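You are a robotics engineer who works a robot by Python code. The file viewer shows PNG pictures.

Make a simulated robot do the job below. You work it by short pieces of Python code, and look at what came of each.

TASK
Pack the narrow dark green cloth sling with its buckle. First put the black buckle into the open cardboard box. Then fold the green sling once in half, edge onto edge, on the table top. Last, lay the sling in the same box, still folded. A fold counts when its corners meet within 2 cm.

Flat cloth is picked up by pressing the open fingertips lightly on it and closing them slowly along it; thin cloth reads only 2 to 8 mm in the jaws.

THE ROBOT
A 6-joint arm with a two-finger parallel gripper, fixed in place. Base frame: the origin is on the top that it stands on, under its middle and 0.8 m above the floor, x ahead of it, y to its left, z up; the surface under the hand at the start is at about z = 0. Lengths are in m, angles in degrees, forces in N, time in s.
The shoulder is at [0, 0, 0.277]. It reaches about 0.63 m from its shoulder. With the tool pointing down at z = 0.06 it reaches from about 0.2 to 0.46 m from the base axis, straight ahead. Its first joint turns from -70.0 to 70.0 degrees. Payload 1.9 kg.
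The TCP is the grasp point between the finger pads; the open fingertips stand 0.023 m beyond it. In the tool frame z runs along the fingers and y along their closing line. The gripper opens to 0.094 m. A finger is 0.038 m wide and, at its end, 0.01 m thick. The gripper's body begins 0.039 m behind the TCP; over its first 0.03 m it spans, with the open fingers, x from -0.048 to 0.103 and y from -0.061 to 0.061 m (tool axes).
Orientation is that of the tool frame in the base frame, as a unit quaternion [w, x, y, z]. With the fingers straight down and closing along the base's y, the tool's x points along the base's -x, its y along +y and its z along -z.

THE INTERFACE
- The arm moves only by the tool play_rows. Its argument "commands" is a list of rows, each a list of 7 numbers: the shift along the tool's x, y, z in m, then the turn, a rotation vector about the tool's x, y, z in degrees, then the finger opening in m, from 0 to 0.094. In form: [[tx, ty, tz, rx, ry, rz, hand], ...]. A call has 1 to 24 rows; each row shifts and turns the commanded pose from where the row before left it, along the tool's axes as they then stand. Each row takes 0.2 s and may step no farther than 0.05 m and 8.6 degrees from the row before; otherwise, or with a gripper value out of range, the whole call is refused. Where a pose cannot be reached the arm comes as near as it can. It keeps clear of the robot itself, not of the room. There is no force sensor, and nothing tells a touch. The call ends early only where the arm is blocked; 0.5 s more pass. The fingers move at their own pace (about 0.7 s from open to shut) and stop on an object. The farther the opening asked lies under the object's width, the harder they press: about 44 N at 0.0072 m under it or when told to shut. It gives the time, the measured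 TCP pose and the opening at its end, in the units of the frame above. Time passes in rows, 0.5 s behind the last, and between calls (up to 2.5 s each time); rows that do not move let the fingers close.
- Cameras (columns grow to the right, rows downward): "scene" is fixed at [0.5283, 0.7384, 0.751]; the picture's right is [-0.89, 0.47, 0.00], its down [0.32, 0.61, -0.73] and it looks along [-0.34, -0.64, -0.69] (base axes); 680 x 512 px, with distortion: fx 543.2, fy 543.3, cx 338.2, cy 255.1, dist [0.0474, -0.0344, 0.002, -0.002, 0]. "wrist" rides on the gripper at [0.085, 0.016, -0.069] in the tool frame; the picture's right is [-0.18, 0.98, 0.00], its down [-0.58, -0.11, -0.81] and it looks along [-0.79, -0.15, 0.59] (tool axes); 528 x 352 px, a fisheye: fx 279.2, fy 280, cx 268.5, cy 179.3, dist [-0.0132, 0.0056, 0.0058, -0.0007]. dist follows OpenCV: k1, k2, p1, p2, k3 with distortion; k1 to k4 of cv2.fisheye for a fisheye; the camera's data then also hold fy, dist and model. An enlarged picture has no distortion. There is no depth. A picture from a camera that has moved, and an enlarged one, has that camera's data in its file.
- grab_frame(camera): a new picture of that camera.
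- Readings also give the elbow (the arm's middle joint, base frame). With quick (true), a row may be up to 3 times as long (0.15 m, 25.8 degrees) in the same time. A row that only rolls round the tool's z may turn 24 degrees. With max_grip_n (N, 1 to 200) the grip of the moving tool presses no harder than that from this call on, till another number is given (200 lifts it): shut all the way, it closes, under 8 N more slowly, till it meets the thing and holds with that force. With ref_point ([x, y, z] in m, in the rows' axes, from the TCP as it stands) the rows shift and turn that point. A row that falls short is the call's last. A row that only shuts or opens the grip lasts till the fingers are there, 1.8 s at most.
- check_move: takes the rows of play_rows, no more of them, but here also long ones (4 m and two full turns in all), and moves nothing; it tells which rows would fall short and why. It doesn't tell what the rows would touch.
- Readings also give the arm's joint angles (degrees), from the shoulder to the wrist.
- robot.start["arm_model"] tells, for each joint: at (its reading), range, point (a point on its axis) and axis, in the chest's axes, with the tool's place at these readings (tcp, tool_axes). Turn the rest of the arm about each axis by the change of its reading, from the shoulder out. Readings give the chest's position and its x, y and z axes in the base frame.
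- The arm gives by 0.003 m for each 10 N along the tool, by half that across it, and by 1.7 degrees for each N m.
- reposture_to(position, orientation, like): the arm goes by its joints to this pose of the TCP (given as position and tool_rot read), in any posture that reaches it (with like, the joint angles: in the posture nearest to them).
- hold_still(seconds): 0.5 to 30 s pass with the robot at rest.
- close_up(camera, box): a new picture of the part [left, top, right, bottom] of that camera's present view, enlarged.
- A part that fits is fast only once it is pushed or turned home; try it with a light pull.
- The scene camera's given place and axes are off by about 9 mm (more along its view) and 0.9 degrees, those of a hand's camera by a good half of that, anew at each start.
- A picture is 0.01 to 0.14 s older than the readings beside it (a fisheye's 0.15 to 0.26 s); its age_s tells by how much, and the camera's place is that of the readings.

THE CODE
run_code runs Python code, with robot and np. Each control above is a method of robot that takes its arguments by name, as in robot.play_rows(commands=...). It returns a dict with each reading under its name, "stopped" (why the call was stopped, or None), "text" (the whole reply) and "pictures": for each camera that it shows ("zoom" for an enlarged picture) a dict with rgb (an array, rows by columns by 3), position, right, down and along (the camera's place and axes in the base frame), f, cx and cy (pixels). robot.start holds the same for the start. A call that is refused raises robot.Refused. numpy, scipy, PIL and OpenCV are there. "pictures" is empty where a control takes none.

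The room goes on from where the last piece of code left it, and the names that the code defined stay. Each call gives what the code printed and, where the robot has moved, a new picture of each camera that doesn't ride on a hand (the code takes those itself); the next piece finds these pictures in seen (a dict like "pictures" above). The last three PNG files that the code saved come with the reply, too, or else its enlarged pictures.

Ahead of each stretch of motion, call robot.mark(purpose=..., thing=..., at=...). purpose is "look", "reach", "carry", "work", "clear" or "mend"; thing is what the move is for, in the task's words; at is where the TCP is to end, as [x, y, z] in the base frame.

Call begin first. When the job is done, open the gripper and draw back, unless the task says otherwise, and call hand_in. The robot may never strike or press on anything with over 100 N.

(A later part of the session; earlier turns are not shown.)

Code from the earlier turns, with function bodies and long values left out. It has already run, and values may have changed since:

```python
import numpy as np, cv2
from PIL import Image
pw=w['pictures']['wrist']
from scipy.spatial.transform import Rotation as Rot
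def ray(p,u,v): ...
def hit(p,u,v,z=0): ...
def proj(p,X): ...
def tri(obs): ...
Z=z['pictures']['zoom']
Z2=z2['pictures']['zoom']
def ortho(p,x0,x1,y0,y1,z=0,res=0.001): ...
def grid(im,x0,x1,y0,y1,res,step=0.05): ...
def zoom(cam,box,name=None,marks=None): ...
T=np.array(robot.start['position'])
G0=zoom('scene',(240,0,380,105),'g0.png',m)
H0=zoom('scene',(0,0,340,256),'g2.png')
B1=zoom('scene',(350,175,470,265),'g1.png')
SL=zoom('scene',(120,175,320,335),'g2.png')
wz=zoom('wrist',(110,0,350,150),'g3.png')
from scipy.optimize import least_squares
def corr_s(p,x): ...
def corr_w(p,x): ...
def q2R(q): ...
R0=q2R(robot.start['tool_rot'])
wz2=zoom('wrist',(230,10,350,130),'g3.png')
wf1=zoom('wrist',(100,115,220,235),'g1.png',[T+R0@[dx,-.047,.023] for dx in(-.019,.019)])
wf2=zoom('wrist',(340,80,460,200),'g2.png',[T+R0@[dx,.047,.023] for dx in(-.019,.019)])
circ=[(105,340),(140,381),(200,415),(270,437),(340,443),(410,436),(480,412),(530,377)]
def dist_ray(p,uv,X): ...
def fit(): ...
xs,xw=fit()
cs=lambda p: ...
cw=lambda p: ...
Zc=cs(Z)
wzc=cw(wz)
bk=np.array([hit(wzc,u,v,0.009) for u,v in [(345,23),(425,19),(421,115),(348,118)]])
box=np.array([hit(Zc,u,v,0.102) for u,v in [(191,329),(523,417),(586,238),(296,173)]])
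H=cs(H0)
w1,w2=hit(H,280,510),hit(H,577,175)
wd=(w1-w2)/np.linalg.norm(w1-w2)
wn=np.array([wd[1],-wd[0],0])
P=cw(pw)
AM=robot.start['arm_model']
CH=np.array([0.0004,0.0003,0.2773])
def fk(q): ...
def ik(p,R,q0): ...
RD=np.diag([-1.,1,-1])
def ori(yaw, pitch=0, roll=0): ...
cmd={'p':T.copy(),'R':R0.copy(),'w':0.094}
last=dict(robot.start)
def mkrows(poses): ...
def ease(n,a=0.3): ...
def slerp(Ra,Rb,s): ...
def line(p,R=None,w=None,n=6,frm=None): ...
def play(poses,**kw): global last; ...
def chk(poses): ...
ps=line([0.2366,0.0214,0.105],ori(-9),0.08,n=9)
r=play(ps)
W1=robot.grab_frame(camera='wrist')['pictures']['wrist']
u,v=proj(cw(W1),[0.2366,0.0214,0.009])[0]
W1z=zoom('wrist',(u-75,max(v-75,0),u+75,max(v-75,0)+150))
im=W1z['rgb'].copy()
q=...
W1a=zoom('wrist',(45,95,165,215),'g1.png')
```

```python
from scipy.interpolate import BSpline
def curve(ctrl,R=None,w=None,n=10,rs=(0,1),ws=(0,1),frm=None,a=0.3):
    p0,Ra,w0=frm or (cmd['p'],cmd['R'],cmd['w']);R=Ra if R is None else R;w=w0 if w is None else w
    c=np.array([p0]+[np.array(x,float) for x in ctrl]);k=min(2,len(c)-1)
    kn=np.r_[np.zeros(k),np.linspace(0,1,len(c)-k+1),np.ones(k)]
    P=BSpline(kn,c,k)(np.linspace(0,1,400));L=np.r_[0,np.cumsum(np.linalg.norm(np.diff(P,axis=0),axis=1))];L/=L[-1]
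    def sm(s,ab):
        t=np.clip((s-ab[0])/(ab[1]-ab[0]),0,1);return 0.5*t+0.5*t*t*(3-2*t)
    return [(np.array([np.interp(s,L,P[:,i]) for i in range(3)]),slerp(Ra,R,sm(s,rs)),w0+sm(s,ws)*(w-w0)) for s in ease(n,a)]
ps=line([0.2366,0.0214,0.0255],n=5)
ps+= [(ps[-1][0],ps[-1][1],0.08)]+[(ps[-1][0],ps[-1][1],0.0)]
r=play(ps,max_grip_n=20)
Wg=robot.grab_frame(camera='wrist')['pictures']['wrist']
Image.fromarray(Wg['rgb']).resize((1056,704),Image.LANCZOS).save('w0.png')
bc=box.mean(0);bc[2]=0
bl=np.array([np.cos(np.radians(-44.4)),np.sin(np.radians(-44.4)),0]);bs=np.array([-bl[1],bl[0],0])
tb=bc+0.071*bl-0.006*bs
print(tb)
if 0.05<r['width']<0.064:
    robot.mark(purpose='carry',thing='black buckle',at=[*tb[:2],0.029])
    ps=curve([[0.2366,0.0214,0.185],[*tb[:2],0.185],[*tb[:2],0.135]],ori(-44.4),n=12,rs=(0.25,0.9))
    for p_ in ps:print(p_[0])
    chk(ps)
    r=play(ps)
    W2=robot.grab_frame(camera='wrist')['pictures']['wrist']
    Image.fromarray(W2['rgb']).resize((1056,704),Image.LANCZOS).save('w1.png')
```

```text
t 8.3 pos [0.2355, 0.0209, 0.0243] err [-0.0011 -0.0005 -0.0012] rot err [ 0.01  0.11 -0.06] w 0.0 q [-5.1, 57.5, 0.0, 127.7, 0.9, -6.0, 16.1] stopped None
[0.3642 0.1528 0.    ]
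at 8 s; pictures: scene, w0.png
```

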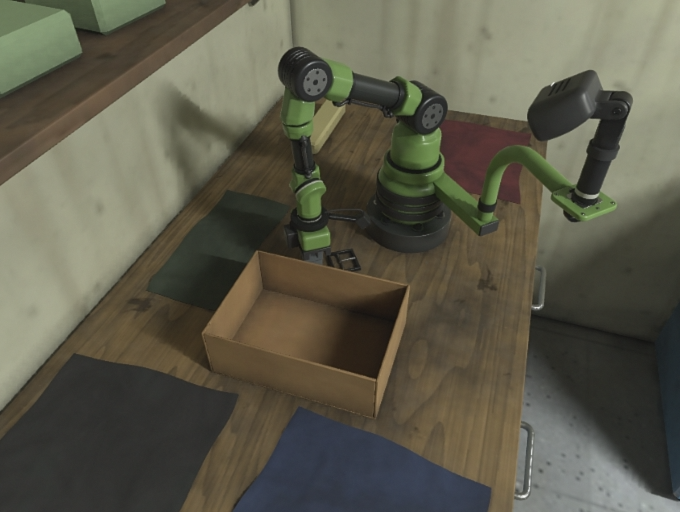

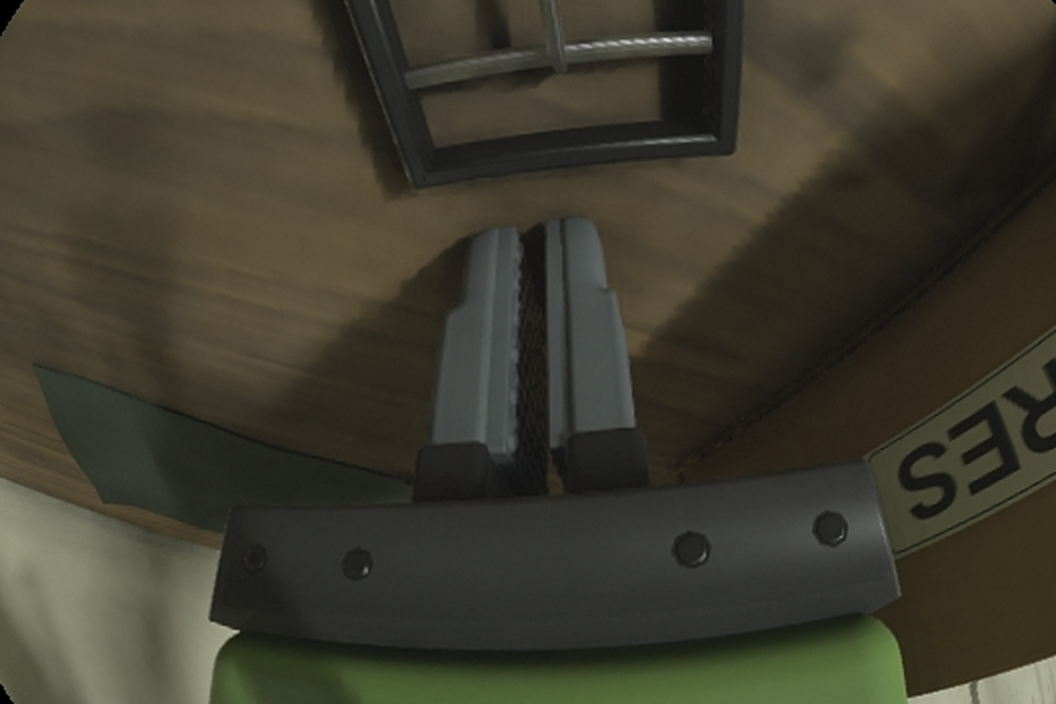

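```python
print(r['text'])
Tm=np.array(r['position']);Rm=q2R(r['tool_rot'])
K1=zoom('scene',(285,205,395,288),'g0.png')
K2=zoom('wrist',(200,80,330,210))
im=K2['rgb'].copy()
for a,b in proj(cw(K2),[Tm+Rm@[dx,dy,dz] for dx in(.019,) for dy in(-.01,0,.01) for dz in (0.023,0)]):cv2.drawMarker(im,(int(a),int(b)),(255,0,0),0,9,1)
Image.fromarray(im).save('g1.png')
K3=zoom('wrist',(140,0,400,120),'g2.png')
```

```text
time: 8.3
position: [0.2355, 0.0209, 0.0243]
tool_rot: [-0.001, 0.079, 0.997, 0.0]
width: 0.0
joint angles: [-5.1, 57.5, 0.0, 127.7, 0.9, -6.0, 16.1]
elbow: [0.2289, 0.0205, 0.3946]
joints allow a turn about the tool's z of: [160.0, -190.0]
chest position: [0.0011, 0.0004, 0.2781]
chest axes: [[1.0, 0.0, 0.0], [0.0, 1.0, 0.0], [0.0, 0.0, 1.0]]
at 8 s; pictures: g0.png, g1.png, g2.png
```

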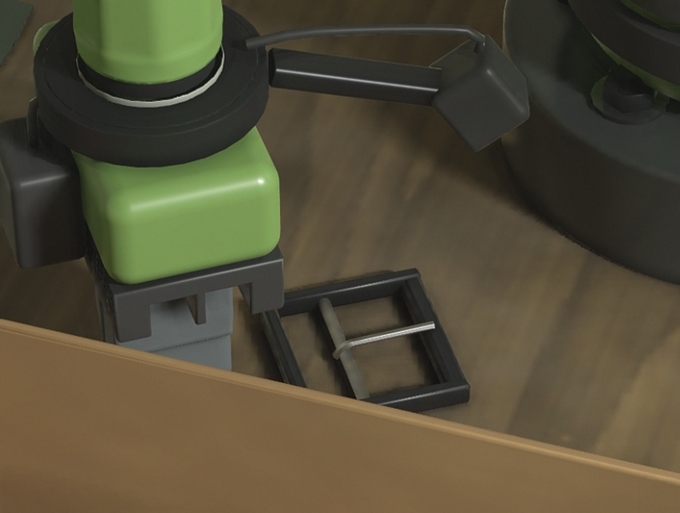

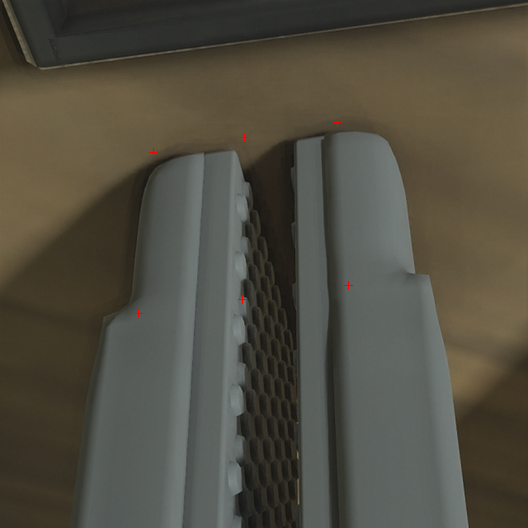

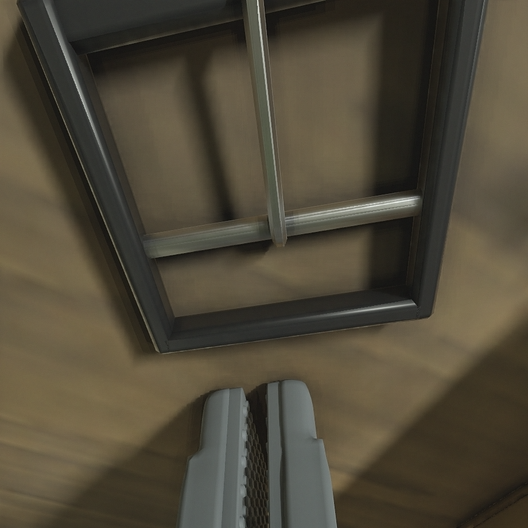

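```python
for zz in (0.008,0.01):
    print([hit(cs(K1),u,v,zz) for u,v in [(259,304),(417,269),(470,384)]])
    print([hit(cw(K3),u,v,zz) for u,v in [(158,351),(431,317),(20,3)]])
print(tri([(cs(K1),259,304),(cw(K3),158,351)]))
print('bottom corner',hit(cs(K1),469,402,0))
B=(0.1,0.3,-0.08,0.12)
Image.fromarray(grid(ortho(cs(K1),*B,z=0.009,res=.0003),*B,0.0003,0.02)).save('o1.png')
Image.fromarray(grid(ortho(cw(K3),*B,z=0.009,res=.0003),*B,0.0003,0.02)).save('o2.png')
q0=last['joint angles']
for yaw,pit in [(-9,0),(-9,-10),(-9,-20),(81,0),(-99,0)]:
    p=np.array([0.178,0.029,0.0255]);q,e=ik(p,ori(yaw,pit),q0)
    print(yaw,pit,np.round(q,1),round(e,4),robot.check_move(commands=mkrows([(np.array([0.22,0.02,0.055]),ori(yaw/2-4,pit/2),0.08),(np.array([0.178,0.029,0.045]),ori(yaw,pit),0.08),(p,ori(yaw,pit),0.08)]))['text'])
```

```text
[array([0.1976, 0.0142, 0.008 ]), array([0.1437, 0.0223, 0.008 ]), array([0.154, 0.078, 0.008])]
[array([0.1969, 0.0109, 0.008 ]), array([0.2092, 0.068 , 0.008 ]), array([0.1458, 0.0211, 0.008 ])]
[array([0.1985, 0.0161, 0.01  ]), array([0.1448, 0.0243, 0.01  ]), array([0.155 , 0.0798, 0.01  ])]
[array([0.1957, 0.0119, 0.01  ]), array([0.2077, 0.0676, 0.01  ]), array([0.1458, 0.0219, 0.01  ])]
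(array([0.197 , 0.0113, 0.0065]), array([0.0011, 0.0011]))
bottom corner [0.1541 0.078  0.    ]
-9 0 [ -9.2  59.    0.  143.1   6.5 -25.5  24.7] 0.0 every row is in reach
-9 -10 [ -6.7  58.2   0.  135.5 -32.6  -5.6  50.8] 0.0 would fall short: row 1 (row 1: the arm can't take that pose from this posture; short by 0.019 m and 3.0 degrees; another posture of the arm reaches the last pose)
-9 -20 [ -4.8  59.7   0.  127.1  16.6  15.6 -10.9] 0.0 would fall short: row 1, 2, 3 (row 1: the arm can't take that pose from this posture; short by 0.026 m and 8.0 degrees; another posture of the arm reaches the last pose)
81 0 [ -9.2  59.    0.  143.1   6.5 -25.5 -65.4] 0.0 every row is in reach
-99 0 [ -9.2  59.    0.  143.    6.4 -25.4 114.6] 0.0 every row is in reach
at 8 s; pictures: scene, o1.png, o2.png
```

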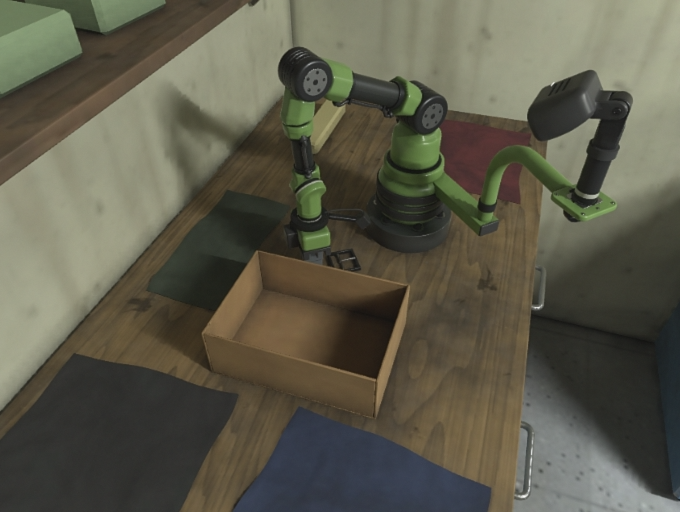

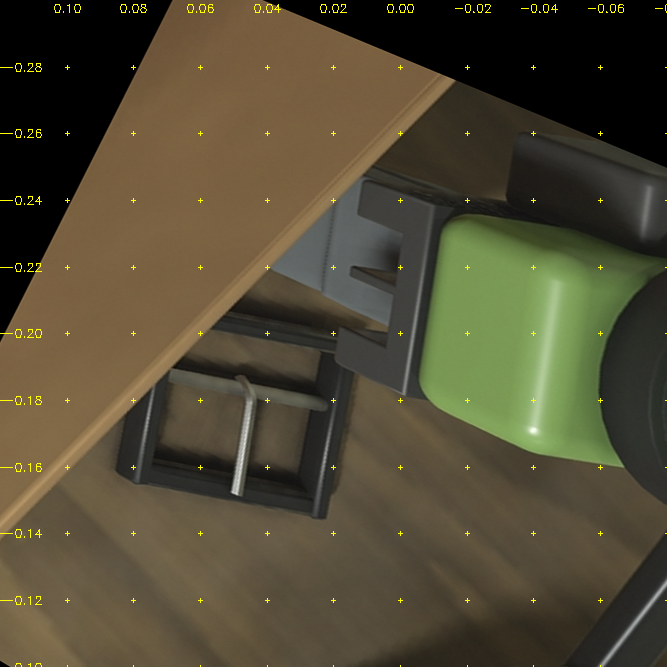

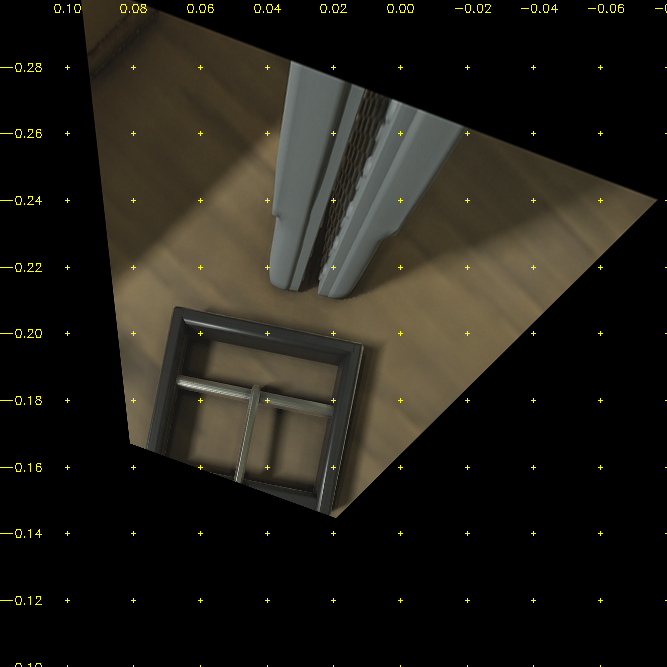

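```python
def toolpt(p,uv,Tp,Rp,z=0.023):
    d=Rp.T@ray(p,*uv);o=Rp.T@(p['position']-Tp);return o+d*(z-o[2])/d[2]
print('0.094',toolpt(cw(wf1),(304,96),T,R0),toolpt(cw(wf2),(143,148),T,R0))
print('0.0',toolpt(cw(K2),(238,150),Tm,Rm),toolpt(cw(K2),(295,140),Tm,Rm))
kc=np.array([0.176,0.045,0]);yaw=-10.5
f=np.array([np.cos(np.radians(yaw)),np.sin(np.radians(yaw)),0]);l=np.array([-f[1],f[0],0])
off=np.array([0.0011,0.0005,0])
g=kc+0.003*f+off
a=kc+0.064*f+off
ps=line([a[0],a[1],0.029],ori(yaw),0.088,n=4)
ps+=curve([[g[0],g[1],0.029],[g[0],g[1],0.0245]],n=5,frm=ps[-1],w=0.082,ws=(0.6,1))
chk(ps)
robot.mark(purpose='mend',thing='black buckle',at=[g[0],g[1],0.0245])
r=play(ps)
Wg=robot.grab_frame(camera='wrist')['pictures']['wrist']
Image.fromarray(Wg['rgb']).resize((1056,704),Image.LANCZOS).save('w0.png')
K1=zoom('scene',(295,195,415,285),'g0.png')
```

```text
0.094 [ 0.0187 -0.0471  0.023 ] [0.0181 0.0477 0.023 ]
0.0 [ 0.0175 -0.001   0.023 ] [0.0176 0.0052 0.023 ]
n 9 max step 0.0158 0.48
every row is in reach
t 11.2 pos [0.1807, 0.0453, 0.0247] err [0.0007 0.0003 0.0002] rot err [ 0.   -0.    0.06] w 0.082 q [-13.9, 59.0, 0.0, 141.5, 5.9, -23.6, 30.3] stopped None
at 11 s; pictures: scene, w0.png, g0.png
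```

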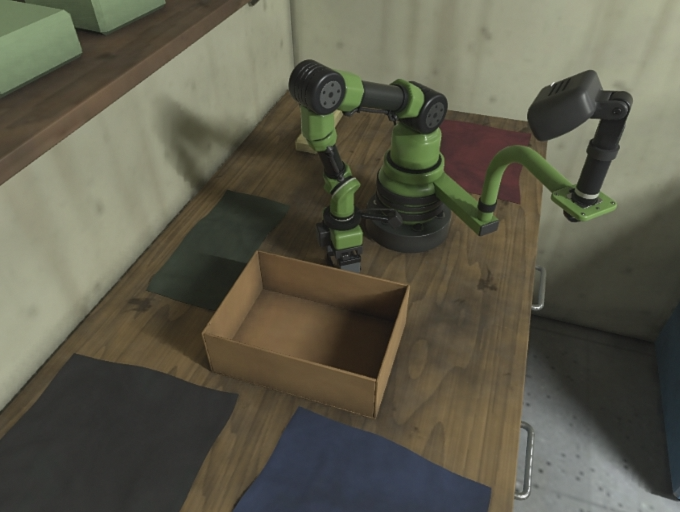

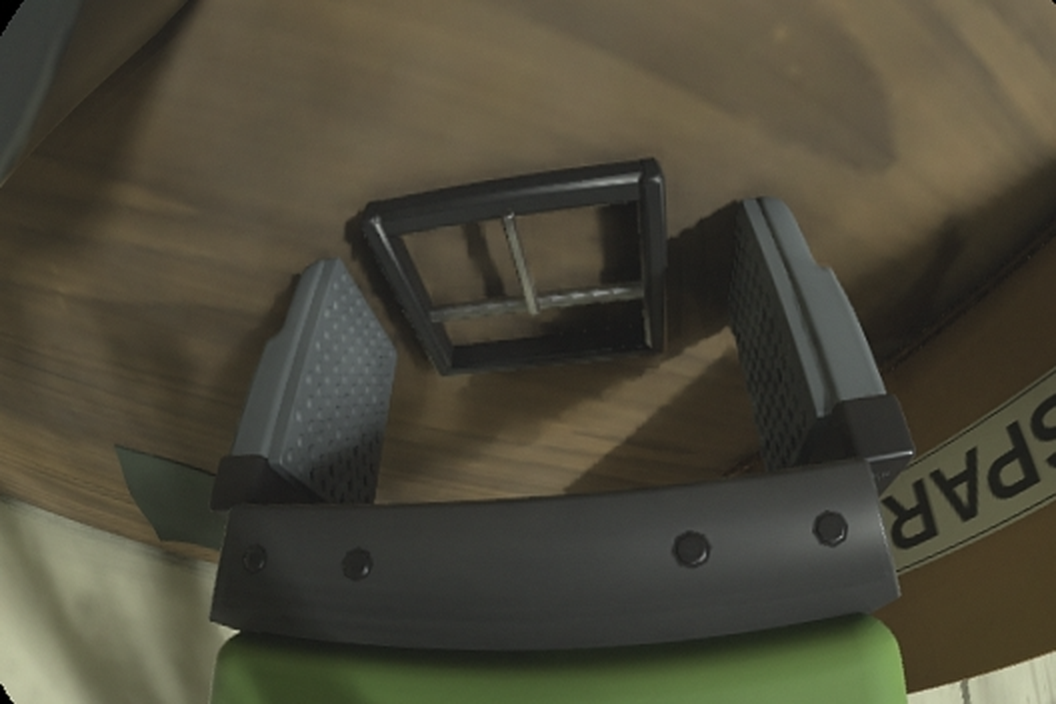

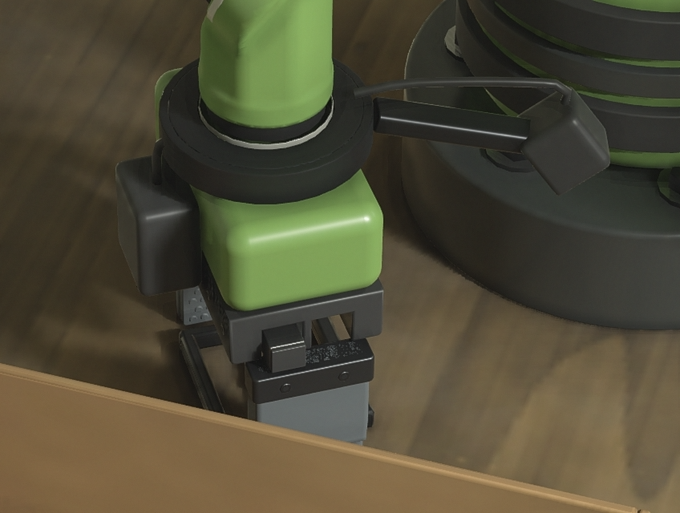

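```python
p=cmd['p']+np.array([0,0,-0.0007])-0.0015*l
r=play([(p,cmd['R'],0.07),(p,cmd['R'],0.06),(p,cmd['R'],0.045)],max_grip_n=12)
Wg=robot.grab_frame(camera='wrist')['pictures']['wrist']
Image.fromarray(Wg['rgb']).resize((1056,704),Image.LANCZOS).save('w0.png')
q=r['joint angles']
for p_ in [(0.18,0.045,0.05),(0.185,0.045,0.08),(0.19,0.045,0.11),(0.195,0.045,0.13),(0.2,0.05,0.15),(0.22,0.06,0.16),(0.26,0.09,0.16),(0.3,0.12,0.16),(0.364,0.153,0.14),(0.364,0.153,0.03)]:
    q,e=ik(np.array(p_),ori(-10.5),q);print(p_,np.round(q,1),round(e,4))
```

```text
t 13.3 pos [0.1798, 0.044, 0.0229] err [ 0.      0.0005 -0.0009] rot err [ 0.   -0.    0.06] w 0.0593 q [-13.5, 59.1, 0.0, 141.5, 6.0, -23.7, 29.9] stopped None
(0.18, 0.045, 0.05) [-14.   51.6   0.  144.3   4.6 -18.3  29.1] 0.0
(0.185, 0.045, 0.08) [-13.6  42.5   0.  144.9   2.1  -8.5  26.3] 0.0
(0.19, 0.045, 0.11) [-13.3  33.6   0.  144.2  -0.6   2.5  23.2] 0.0
(0.195, 0.045, 0.13) [-13.   28.2   0.  142.6  -2.7  10.7  20.8] 0.0
(0.2, 0.05, 0.15) [-14.   23.4   0.  140.   -4.8  19.2  19.7] 0.0
(0.22, 0.06, 0.16) [-15.2  23.6   0.  133.2  -6.8  26.8  18.9] 0.0
(0.26, 0.09, 0.16) [-19.1  30.    0.  119.1  -9.2  35.8  20.4] 0.0
(0.3, 0.12, 0.16) [-21.8  37.2   0.  103.3 -12.   45.9  20.3] 0.0
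(0.364, 0.153, 0.14) [-22.8  53.    0.   75.2 -16.3  60.6  17. ] 0.0
(0.364, 0.153, 0.03) [-22.8  70.2   0.   71.8 -11.5  44.2  21.8] 0.0
at 13 s; pictures: scene, w0.png
```

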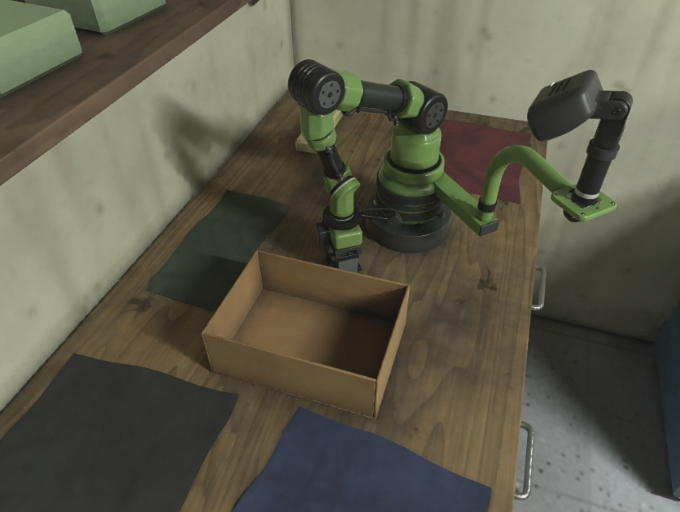

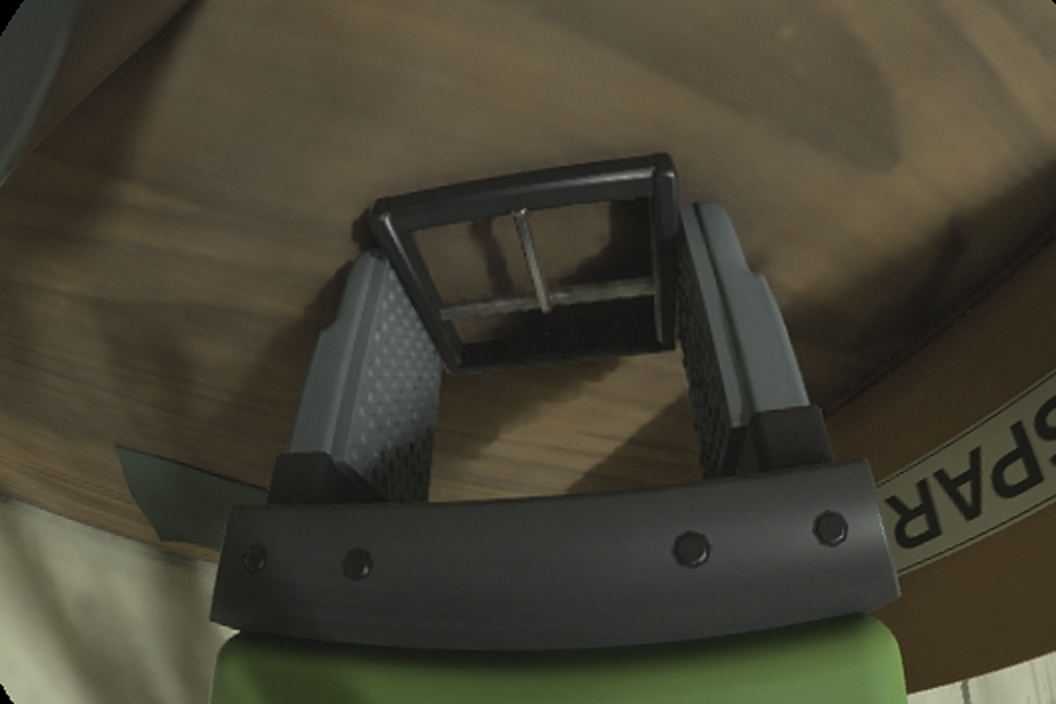

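```python
def joints(ps,q0=None,mid=False):
    q=np.array(last['joint angles'] if q0 is None else q0,float);out=[];prev=(cmd['p'],cmd['R'])
    for p_,R_,w_ in ps:
        for s in ((.25,.5,.75,1) if mid else (1,)):
            q,e=ik(prev[0]+s*(p_-prev[0]),slerp(prev[1],R_,s),q)
            if s in(.5,1):out.append(np.r_[q,e])
        prev=(p_,R_)
    return np.array(out)
best=None
for n in (14,15,16,17):
  for a in (0.15,0.2,0.25,0.3):
    ps=curve([[0.185,0.045,0.10],[0.20,0.05,0.175],[*tb[:2],0.185],[*tb[:2],0.11],[*tb[:2],0.0272]],ori(-44.4),n=n,rs=(0.25,0.65),a=a)
    J=joints(ps[:7],mid=True);st=np.linalg.norm(np.array(mkrows(ps))[:,:3],axis=1).max()
    m=np.abs(J[:,5]).min()
    print(n,a,round(m,2),round(st,4))
    if st<0.0495 and (best is None or m>best[0]):best=(m,ps)
ps=best[1]
J=joints(ps)
for p_,j in zip(ps,J):print(p_[0],np.round(j,1),'wall',round((p_[0]-box[3])@bs,3))
chk(ps)
```

```text
14 0.15 1.41 0.0374
14 0.2 0.93 0.039
14 0.25 3.37 0.0407
14 0.3 2.02 0.0426
15 0.15 1.36 0.0349
15 0.2 3.03 0.0364
15 0.25 0.68 0.038
15 0.3 1.5 0.0398
16 0.15 2.35 0.0328
16 0.2 0.02 0.0341
16 0.25 2.31 0.0356
16 0.3 1.76 0.0373
17 0.15 0.19 0.0308
17 0.2 2.55 0.0321
17 0.25 0.97 0.0336
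17 0.3 1.36 0.0351
[0.1805 0.0437 0.0334] [-13.6  56.4   0.  142.6   5.5 -21.9  29.6   0. ] wall -0.115
[0.1825 0.0443 0.059 ] [-13.6  48.8   0.  144.4   3.8 -15.3  27.9   0. ] wall -0.113
[0.1862 0.0454 0.0955] [-13.7  37.8   0.  145.1   0.8  -3.4  25.    0. ] wall -0.11
[0.1921 0.0474 0.1356] [-13.8  26.4   0.  143.   -3.1  12.2  21.3   0. ] wall -0.104
[0.2147 0.0599 0.1649] [-15.6  21.9   0.  134.3  -7.   27.5  24.1   0. ] wall -0.079
[0.2481 0.0802 0.1759] [-17.9  25.    0.  122.5  -9.7  37.8  32.    0. ] wall -0.042
[0.2825 0.1017 0.18  ] [-19.8  30.5   0.  109.8 -12.1  46.3  40.7   0. ] wall -0.002
[0.317  0.1233 0.1799] [-21.2  37.3   0.   95.9 -14.5  54.7  47.6   0. ] wall 0.037
[0.3505 0.1442 0.171 ] [-22.4  45.8   0.   80.8 -16.9  62.5  49.9   0. ] wall 0.076
[0.3642 0.1528 0.1369] [-22.8  53.4   0.   75.3 -16.1  60.   51.    0. ] wall 0.092
[0.3642 0.1528 0.0964] [-22.8  59.1   0.   75.6 -13.9  52.8  53.2   0. ] wall 0.092
[0.3642 0.1528 0.0603] [-22.8  64.9   0.   74.2 -12.4  47.6  54.7   0. ] wall 0.092
[0.3642 0.1528 0.0356] [-22.8  69.2   0.   72.3 -11.6  44.8  55.5   0. ] wall 0.092
[0.3642 0.1528 0.0272] [-22.8  70.8   0.   71.4 -11.4  43.9  55.7   0. ] wall 0.092
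n 14 max step 0.0407 9.15
every row is in reach
at 13 s; pictures: scene
```

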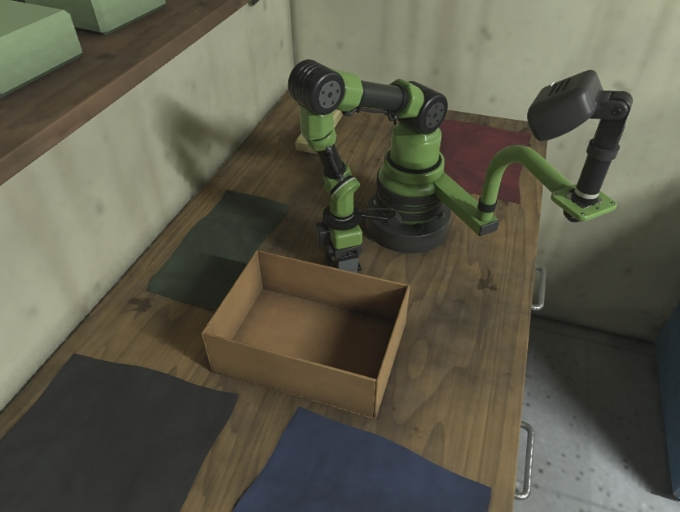

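```python
ps=curve([[0.185,0.045,0.10],[0.20,0.05,0.175],[*tb[:2],0.185],[*tb[:2],0.11],[*tb[:2],0.0272]],ori(-44.4),n=14,rs=(0.24,0.72),a=0.25)
a_=np.array(mkrows(ps));print(np.linalg.norm(a_[:,3:6],axis=1).max())
robot.mark(purpose='carry',thing='black buckle',at=[*tb[:2],0.0272])
r=play(ps)
W2=robot.grab_frame(camera='wrist')['pictures']['wrist']
Image.fromarray(W2['rgb']).resize((1056,704),Image.LANCZOS).save('w0.png')
K1=zoom('scene',(180,190,420,370),'g0.png')
```

```text
7.621131099962544
t 16.7 pos [0.3641, 0.1531, 0.0272] err [-0.0001  0.0003  0.    ] rot err [ 0.   -0.    0.09] w 0.0593 q [-22.6, 70.8, 0.0, 71.1, -11.3, 44.3, 55.3] stopped None
at 17 s; pictures: scene, w0.png, g0.png
```

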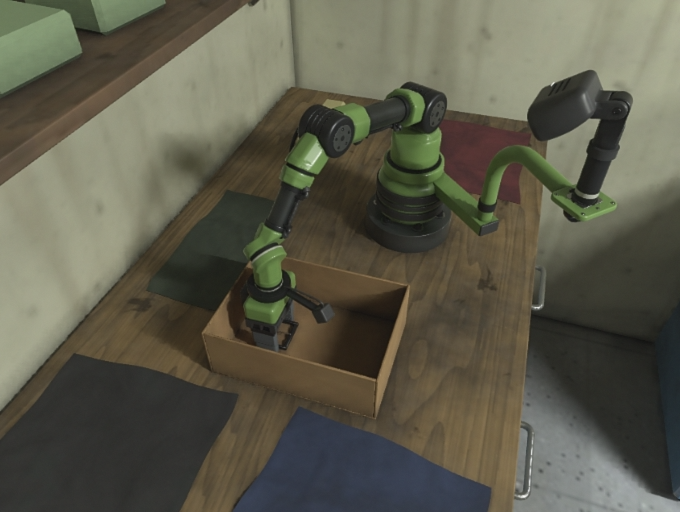

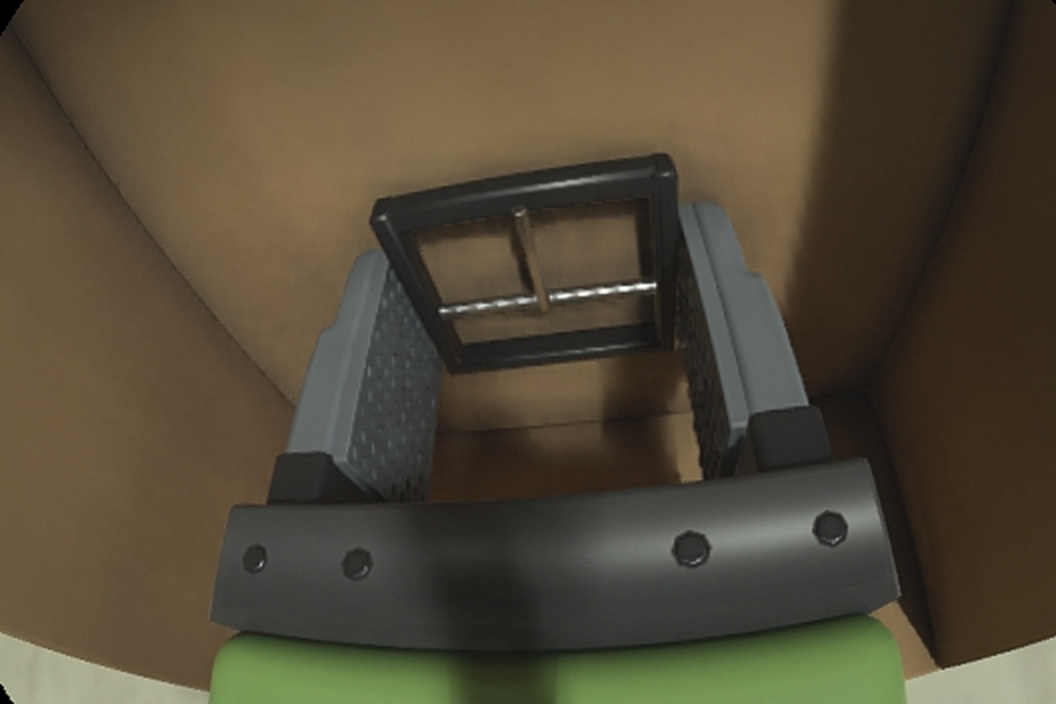

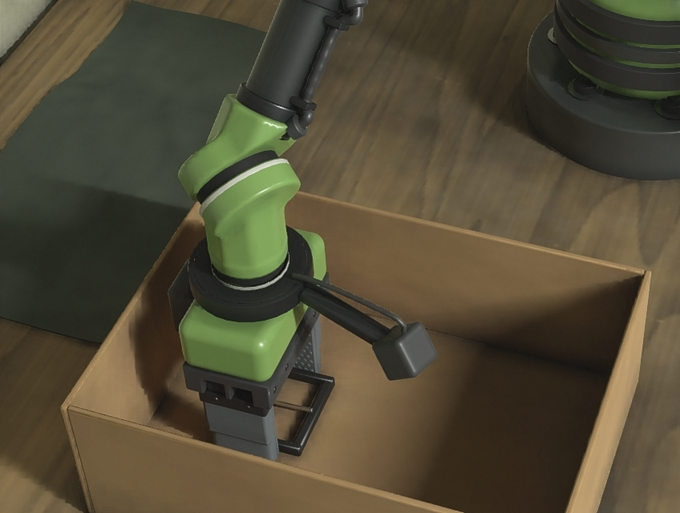

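```python
A=np.array([0.3072,-0.2944,0]);Bc=np.array([0.1985,-0.1729,0]);C=np.array([0.4364,0.0621,0]);D=np.array([0.5426,-0.056,0])
mAB=(A+Bc)/2;mCD=(C+D)/2;L=np.linalg.norm(mCD-mAB);U=(mCD-mAB)/L;V=np.array([U[1],-U[0],0]);EZ=np.array([0,0,1.])
print(L,U,np.degrees(np.arctan2(V[1],V[0])),np.degrees(np.arctan2(*(A-Bc)[[1,0]])),np.degrees(np.arctan2(*(D-C)[[1,0]])))
def shelf(ps,q0=None):
    J=joints(ps,q0);out=[]
    for j in J:
        tcp,R_,P=fk(j[:7]);e=P[3];f_=P[4]
        d=lambda x:np.hypot(max(0.239-x@wn,0),max(0.479-x[2],0))
        out.append(min(d(e)-0.05,d(f_)-0.04,d(P[5])-0.05))
    return np.round(out,3),J
gp=mAB+0.022*U
p0=cmd['p'].copy()
ps1=[(p0,cmd['R'],0.076)]+line([p0[0],p0[1],0.06],w=0.076,n=1,frm=(p0,cmd['R'],0.076))[:0]
ps2=curve([[p0[0],p0[1],0.11],[p0[0],p0[1],0.175],[0.32,-0.08,0.15],[gp[0],gp[1],0.11],[gp[0],gp[1],0.075]],ori(-48),w=0.04,n=16,rs=(0.3,0.9),ws=(0.25,0.6),frm=ps1[-1],a=0.25)
s_,J=shelf(ps2)
for p_,j,s in zip(ps2,J,s_):print(p_[0],round(p_[2],3),np.round(j,1),s)
chk(ps1+ps2)
```

```text
0.33470899674194593 [0.707  0.7072 0.    ] -44.99394784205134 -48.18258711050368 -48.03691994452053
[0.3642 0.1528 0.0358] 0.076 [-22.8  69.2   0.   72.3 -11.6  44.8  55.5   0. ] 0.148
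[0.3642 0.1528 0.0589] 0.076 [-22.8  65.2   0.   74.1 -12.4  47.4  54.8   0. ] 0.138
[0.3642 0.1528 0.0932] 0.076 [-22.8  59.6   0.   75.5 -13.8  52.3  53.4   0. ] 0.128
[0.3642 0.1528 0.1333] 0.076 [-22.8  53.9   0.   75.4 -15.9  59.3  51.3   0. ] 0.121
[0.3601 0.1313 0.1621] 0.075 [-20.   47.8   0.   79.5 -16.6  61.7  47.8   0. ] 0.102
[0.3525 0.0913 0.166 ] 0.067 [-14.5  43.5   0.   87.5 -15.3  57.2  43.8   0. ] 0.082
[0.3449 0.0511 0.1639] 0.058 [ -8.4  40.9   0.   93.7 -14.   52.9  39.4   0. ] 0.065
[0.3371 0.011  0.1596] 0.048 [ -1.8  39.6   0.   98.2 -12.9  49.1  34.4   0. ] 0.049
[ 0.3286 -0.0287  0.1544] 0.041 [  5.   39.2   0.  101.2 -12.   46.2  29.    0. ] 0.035
[ 0.3191 -0.0681  0.1481] 0.04 [ 12.1  39.6   0.  102.7 -11.4  43.8  23.1   0. ] 0.026
[ 0.3083 -0.107   0.1405] 0.04 [ 19.2  40.8   0.  103.  -10.9  42.1  17.1   0. ] 0.024
[ 0.2957 -0.1449  0.1312] 0.04 [ 26.2  42.8   0.  102.1 -10.5  40.8  10.9   0. ] 0.014
[ 0.2825 -0.1802  0.1186] 0.04 [ 32.6  45.7   0.  100.2 -10.2  39.5   5.1   0. ] 0.008
[ 0.2726 -0.2067  0.1009] 0.04 [37.2 49.7  0.  97.6 -9.7 37.9  1.   0. ] 0.011
[ 0.2687 -0.2173  0.0823] 0.04 [39.  53.5  0.  95.9 -9.1 35.5 -0.1  0. ] 0.02
[ 0.2684 -0.2181  0.075 ] 0.04 [39.2 54.8  0.  95.6 -8.8 34.3  0.   0. ] 0.025
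n 17 max step 0.041 0.57
every row is in reach
at 17 s; pictures: scene
```

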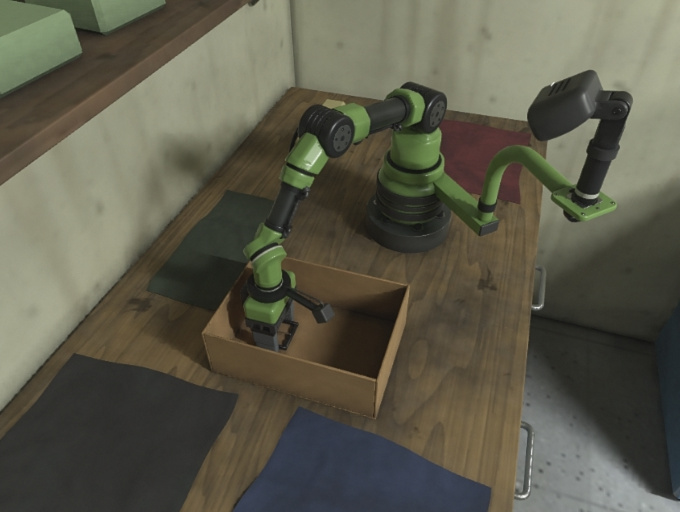

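```python
ps2=curve([[p0[0],p0[1],0.11],[p0[0],p0[1],0.17],[0.345,0.0,0.165],[0.315,-0.10,0.085],[gp[0],gp[1],0.06]],ori(-48),w=0.04,n=16,rs=(0.3,0.9),ws=(0.25,0.6),frm=ps1[-1],a=0.25)
s_,J=shelf(ps2)
for p_,s in zip(ps2,s_):print(p_[0],round(p_[2],3),s,'box s,l',round((p_[0]-box[3])@bs,3),round((p_[0]-box[3])@bl,3))
```

```text
[0.3642 0.1528 0.0357] 0.076 0.148 box s,l 0.092 -0.064
[0.3642 0.1528 0.0587] 0.076 0.138 box s,l 0.092 -0.064
[0.3642 0.1528 0.0926] 0.076 0.128 box s,l 0.092 -0.064
[0.3642 0.1528 0.1324] 0.076 0.121 box s,l 0.092 -0.064
[0.3616 0.1321 0.1624] 0.075 0.102 box s,l 0.075 -0.051
[0.3566 0.0922 0.1677] 0.067 0.082 box s,l 0.043 -0.027
[0.3513 0.052  0.1657] 0.058 0.063 box s,l 0.01 -0.002
[0.3448 0.0127 0.1576] 0.048 0.049 box s,l -0.022 0.02
[ 0.337  -0.0241  0.1423] 0.041 0.04 box s,l -0.054 0.041
[ 0.3279 -0.0567  0.1199] 0.04 0.035 box s,l -0.084 0.057
[ 0.3166 -0.0904  0.1002] 0.04 0.025 box s,l -0.116 0.073
[ 0.3038 -0.126   0.0854] 0.04 0.021 box s,l -0.15 0.088
[ 0.2905 -0.1614  0.074 ] 0.04 0.022 box s,l -0.185 0.103
[ 0.2788 -0.1915  0.066 ] 0.04 0.028 box s,l -0.214 0.116
[ 0.271  -0.2115  0.0614] 0.04 0.033 box s,l -0.234 0.125
[ 0.2684 -0.2181  0.06  ] 0.04 0.034 box s,l -0.24 0.127
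at 17 s; pictures: none, as the robot has not moved
```

```python
robot.mark(purpose='clear',thing='black buckle',at=[p0[0],p0[1],0.16])
r=play(ps1+ps2[:4]) if False else None
robot.mark(purpose='clear',thing='black buckle',at=[p0[0],p0[1],0.0272])
r=play(ps1)
robot.mark(purpose='reach',thing='green sling',at=[gp[0],gp[1],0.023])
r=play(ps2)
W3=robot.grab_frame(camera='wrist')['pictures']['wrist']
Image.fromarray(W3['rgb']).resize((1056,704),Image.LANCZOS).save('w0.png')
K1=zoom('scene',(130,130,400,370),'g0.png')
B=(0.15,0.55,-0.35,0.05)
Image.fromarray(grid(ortho(cw(W3),*B,z=0.002,res=.0005),*B,0.0005,0.05)).save('o2.png')
```

```text
t 17.3 pos [0.3658, 0.1531, 0.0281] err [0.0016 0.0003 0.0009] rot err [ 0.   -0.    0.09] w 0.0763 q [-22.6, 70.9, 0.0, 71.1, -11.4, 44.2, 55.4] stopped None
t 21.2 pos [0.2657, -0.218, 0.0606] err [-0.0027  0.0001  0.0006] rot err [0.05 0.1  0.1 ] w 0.0403 q [39.2, 57.2, 0.0, 95.5, -8.0, 31.8, 0.6] stopped None
at 21 s; pictures: scene, w0.png, g0.png, o2.png
```

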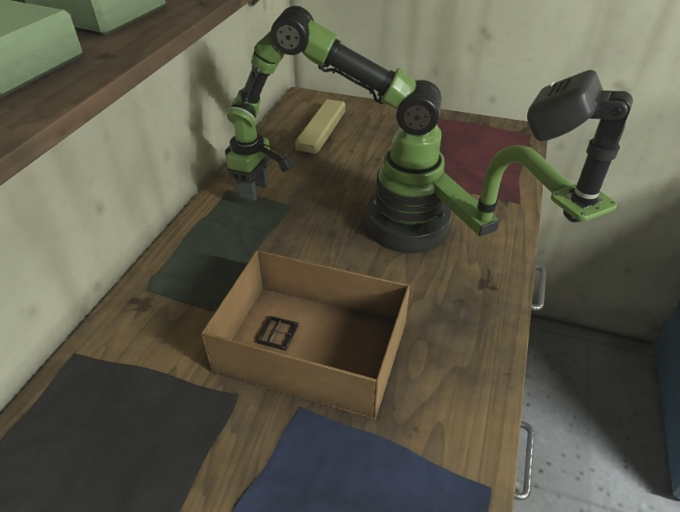

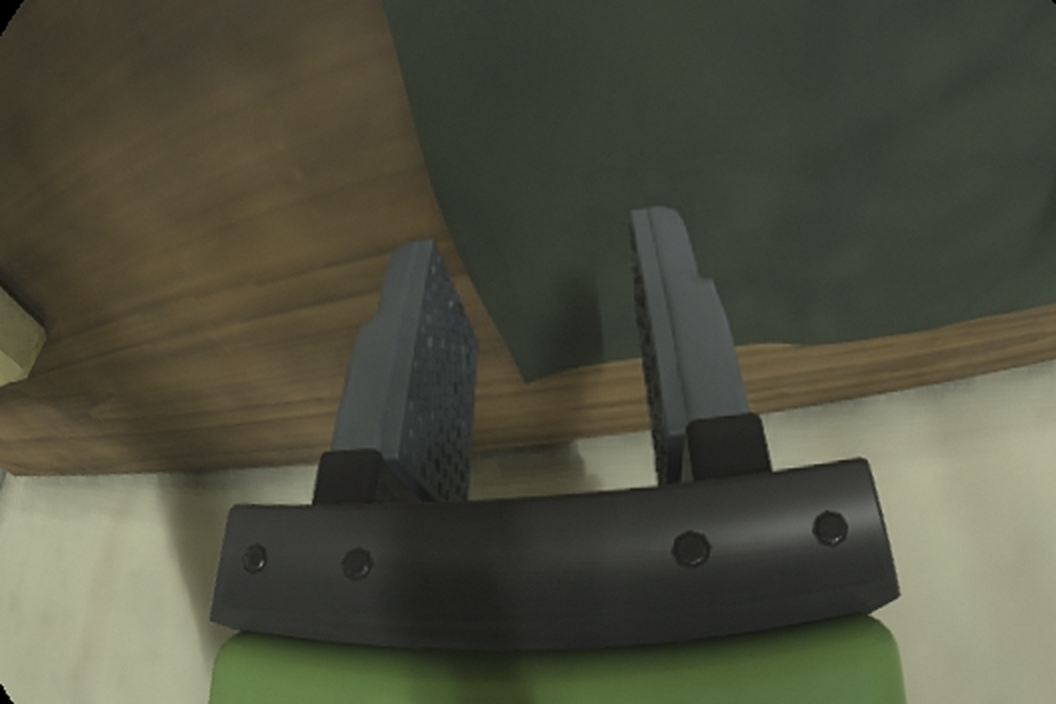

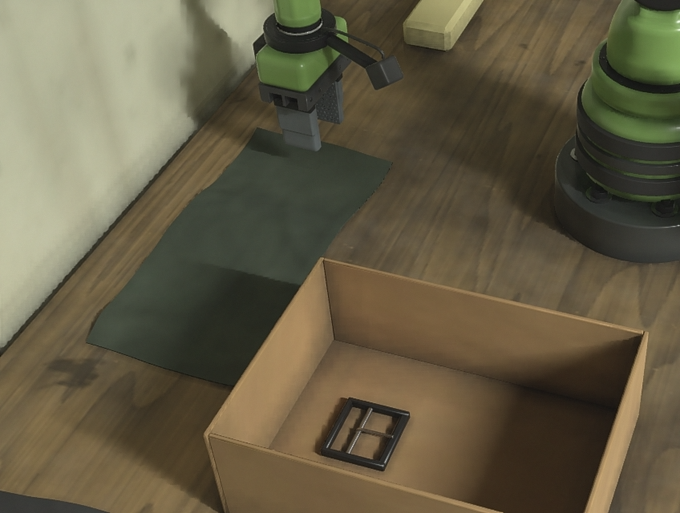

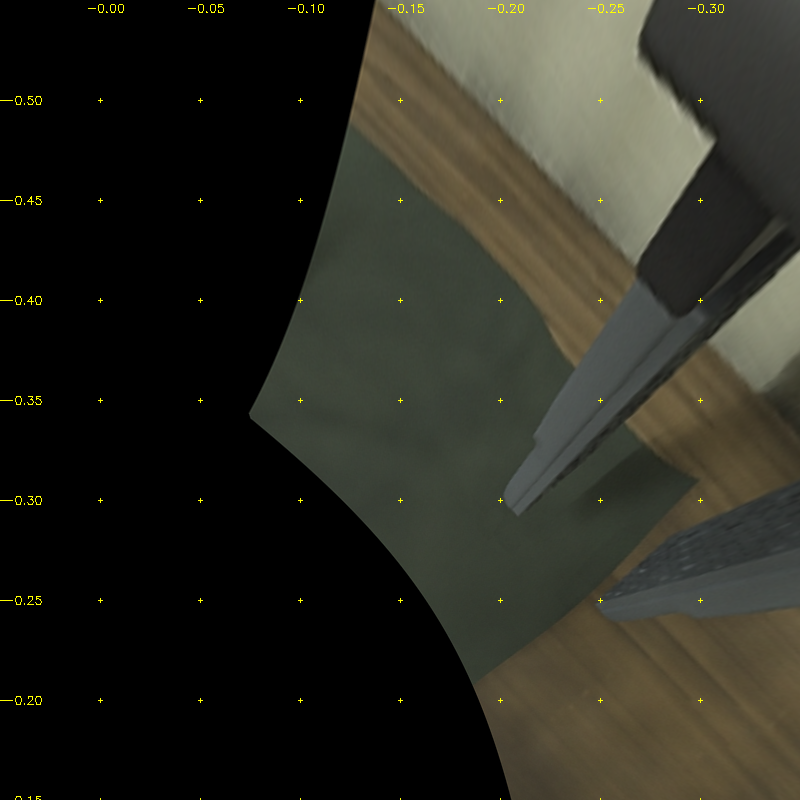

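```python
T3=np.array(r['position']);R3=q2R(r['tool_rot'])
print('fk',fk(r['joint angles'])[0],'cmd',cmd['p'],'read',T3)
W3a=zoom('wrist',(190,80,340,230),'g1.png')
S3a=zoom('scene',(205,145,305,220),'g2.png')
print(toolpt(cw(W3),(433/2-.25,240/2-.25),T3,R3),toolpt(cw(W3),(631/2-.25,209/2-.25),T3,R3))
```

```text
fk [ 0.2669 -0.2169  0.0607] cmd [ 0.2684 -0.2181  0.06  ] read [ 0.2657 -0.218   0.0606]
[ 0.0184 -0.0181  0.023 ] [0.0184 0.0237 0.023 ]
at 21 s; pictures: g1.png, g2.png
```

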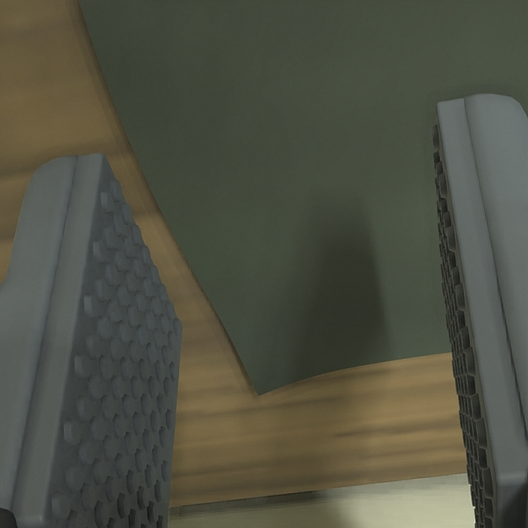

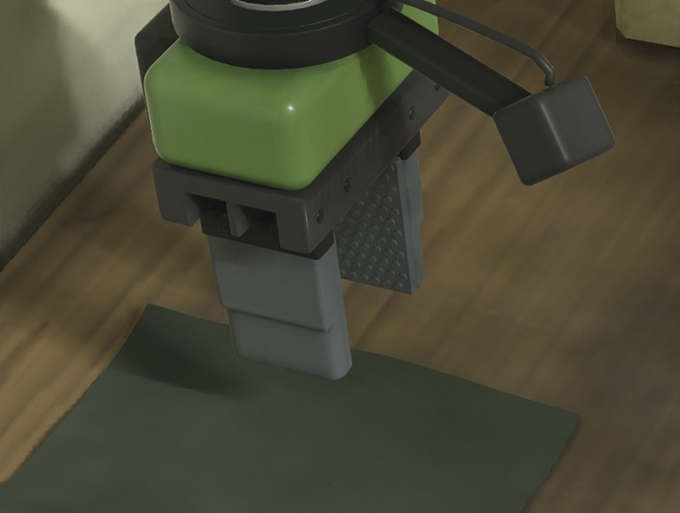

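```python
print(toolpt(cw(W3a),(103,153),T3,R3),toolpt(cw(W3a),(438,101),T3,R3),toolpt(cw(W3a),(181,322),T3,R3))
T1=np.array([0.2352,0.0198,0.1057]);R1=q2R([-0.001,0.078,0.997,0.0])
views={0:(T,R0),1:(T1,R1),2:(Tm,Rm),3:(T3,R3)}
cmds={0:np.array([0.2265,0.0035,0.4138]),1:np.array([0.2366,0.0214,0.105]),2:np.array([0.2366,0.0214,0.0255]),3:cmd['p'].copy()}
# finger obs: cam, pic, view, uv, (sx, side, face, width), sigma
fobs=[('w',wf1,0,(304,96),(1,-1,0,.094),.0005),('w',wf1,0,(428,276),(-1,-1,0,.094),.0005),('w',wf2,0,(143,148),(1,1,0,.094),.0005),
('w',W3a,3,(103,153),(1,-1,0,.0403),.0005),('w',W3a,3,(181,321),(-1,-1,0,.0403),.0005),('w',W3a,3,(438,101),(1,1,0,.0403),.0005),
('s',G0,0,(322,432),(-1,1,1,.094),.001),('s',G0,0,(438,409),(1,1,1,.094),.001),('s',G0,0,(192,305),(-1,-1,0,.094),.0007),('s',G0,0,(298,285),(1,-1,0,.094),.0007),
('s',S3a,3,(234,355),(-1,1,1,.0403),.001),('s',S3a,3,(338,381),(1,1,1,.0403),.001),('s',S3a,3,(413,294),(1,-1,0,.0403),.0007)]
sh={'A':([('s',S3a,None,(148,304)),('w',wz,0,(80,243)),('w',W1a,1,(166,415)),('w',W3a,3,(259,395))],0.002),
'B':([('s',S3a,None,(579,415)),('w',wz,0,(127,68)),('w',W1a,1,(82,113))],0.002),
'D':([('s',SL,None,(103,369)),('w',wz2,0,(171,479))],0.002),
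'stain':([('s',SL,None,(85,412)),('w',wz2,0,(224,487))],0.0),
'speck':([('s',SL,None,(498,226)),('w',wz,0,(288,172))],0.0),
'boxtop':([('s',SL,None,(458,241)),('w',wz2,0,(314,235))],None),
'boxbot':([('w',wz2,0,(294,123)),('w',W1,1,(657/2,305/2))],0.0),
'boxtop2':([('s',Z,None,(523,417)),('w',pw,0,(994/2-.25,45/2-.25))],None),
'k1':([('s',Z2,None,(232,243)),('w',wz,0,(348,118)),('w',W1z,1,(163,380))],None),
'k2':([('s',Z2,None,(405,205)),('w',wz,0,(345,23)),('w',W1z,1,(84,150))],None),
}
def fit2():
    names=list(sh);nv=len(views)
    X0=[tri([(cs(p) if c=='s' else cw(p),*uv) for c,p,v,uv in sh[n][0]])[0] for n in names]
    def res(x):
        xs,xw,Rb,gap,tip,hw=x[:6],x[6:12],x[12],x[13],x[14],x[15];dv=x[16:16+3*nv].reshape(-1,3);P=x[16+3*nv:].reshape(-1,3)
        def Cc(c,p,v):
            if c=='s':return corr_s(p,xs)
            q=corr_w(p,xw);q['position']=q['position']+dv[v];return q
        r=[xs[:3]/.007,xs[3:]/np.radians(.7),xw[:3]/.004,xw[3:]/np.radians(.5),[gap/.002,tip/.001,hw/.001],dv.ravel()/.001]
        for c,p,v,uv,(sx,sd,fc,w),s in fobs:
            X=views[v][0]+dv[v]+views[v][1]@[sx*(.019+hw),sd*(w/2+gap+fc*.009),.023+tip]
            r.append(dist_ray(Cc(c,p,v),uv,X)/s)
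        for n,X in zip(names,P):
            for c,p,v,uv in sh[n][0]: r.append(dist_ray(Cc(c,p,v),uv,X)/.001)
            if sh[n][1] is not None: r.append([(X[2]-sh[n][1])/.001])
        b=corr_s(B1,xs)
        r.append([(np.linalg.norm(hit(b,u,v)[:2])-Rb)/.001 for u,v in circ])
        return np.concatenate(r)
    o=least_squares(res,np.r_[xs,xw,.089,0,0,0,np.zeros(3*nv),np.ravel(X0)],loss='soft_l1')
    print('cost',o.cost,'xs',o.x[:3],np.degrees(o.x[3:6]),'xw',o.x[6:9],np.degrees(o.x[9:12]),'R,gap,tip,hw',o.x[12:16]);print(o.x[16:16+3*nv].reshape(-1,3))
    for n,X in zip(names,o.x[16+3*nv:].reshape(-1,3)):print(n,X)
    print(np.round(o.fun,1))
    return o.x[:6],o.x[6:12]
xs2,xw2=fit2()
```

```text
[ 0.0183 -0.0179  0.023 ] [0.018 0.024 0.023] [-0.0169 -0.0177  0.023 ]
cost 30.92585933088965 xs [ 0.0064  0.0071 -0.0002] [-0.6523  0.0606  1.1615] xw [-0.0024 -0.0051 -0.0032] [-0.063   0.0343  0.4462] R,gap,tip,hw [ 0.0888  0.0007  0.0004 -0.0003]
[[-0.0007  0.0003  0.0003]
 [-0.      0.0002 -0.    ]
 [ 0.      0.      0.    ]
 [-0.0002  0.0005 -0.0009]]
A [ 0.3075 -0.2966  0.0035]
B [ 0.198  -0.1749  0.0017]
D [ 0.5429 -0.0576  0.0015]
stain [ 0.5592 -0.0266 -0.    ]
speck [ 0.2876 -0.0745 -0.0002]
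boxtop [0.3449 0.0378 0.0999]
boxbot [0.3467 0.0375 0.0001]
boxtop2 [0.2895 0.371  0.1021]
k1 [ 0.2581 -0.0139  0.0078]
k2 [ 0.2043 -0.0053  0.0075]
[ 0.9  1.  -0.  -0.9  0.1  1.7 -0.6 -1.3 -0.8 -0.1  0.1  0.9  0.4  0.4
 -0.3 -0.7  0.3  0.3 -0.   0.2 -0.   0.   0.   0.  -0.2  0.5 -0.9 -2.
  0.  -1.7 -1.9 -0.  -2.3 -2.1 -0.4 -1.9  0.8 -1.6  1.6  2.8  0.1  1.3
  1.1 -2.3  2.  -1.   0.2  0.5 -0.2  0.3 -0.4  0.  -0.  -0.   0.7 -0.2
 -0.2 -0.4 -0.2  0.4 -0.1 -0.2  0.3  0.5  0.2 -0.5 -0.1  0.6 -0.7  0.2
 -0.3  0.2 -0.1 -0.2  0.2 -0.5 -0.4  0.   1.5 -0.2 -0.2  0.3 -0.1  0.3
 -0.1  0.5  0.1  0.1 -0.3  0.3 -0.2  0.3 -0.1  0.5 -0.2 -0.5 -1.4 -0.5
  0.5  0.6  2.   0.3 -0.   1.6  0.4 -0.9 -1.  -1.3 -0.1 -0.2  0.5  0.3
 -0.5 -0.3 -0.7 -0.2  0.   0.2  0.  -0.  -0.3 -0.   0.1 -0.  -0.1  0.1
  0.   0.1  0.1  0.4  0.3 -0.5 -0.2 -0.6 -0.  -0.1 -0.  -0.1 -0.2 -0.3
  0.4  0.7  0.1  0.1 -0.3  0.4 -0.2  0.3  1.   0.1  0.1 -0.5 -0.8 -0.6
  0.5]
at 21 s; pictures: none, as the robot has not moved
```

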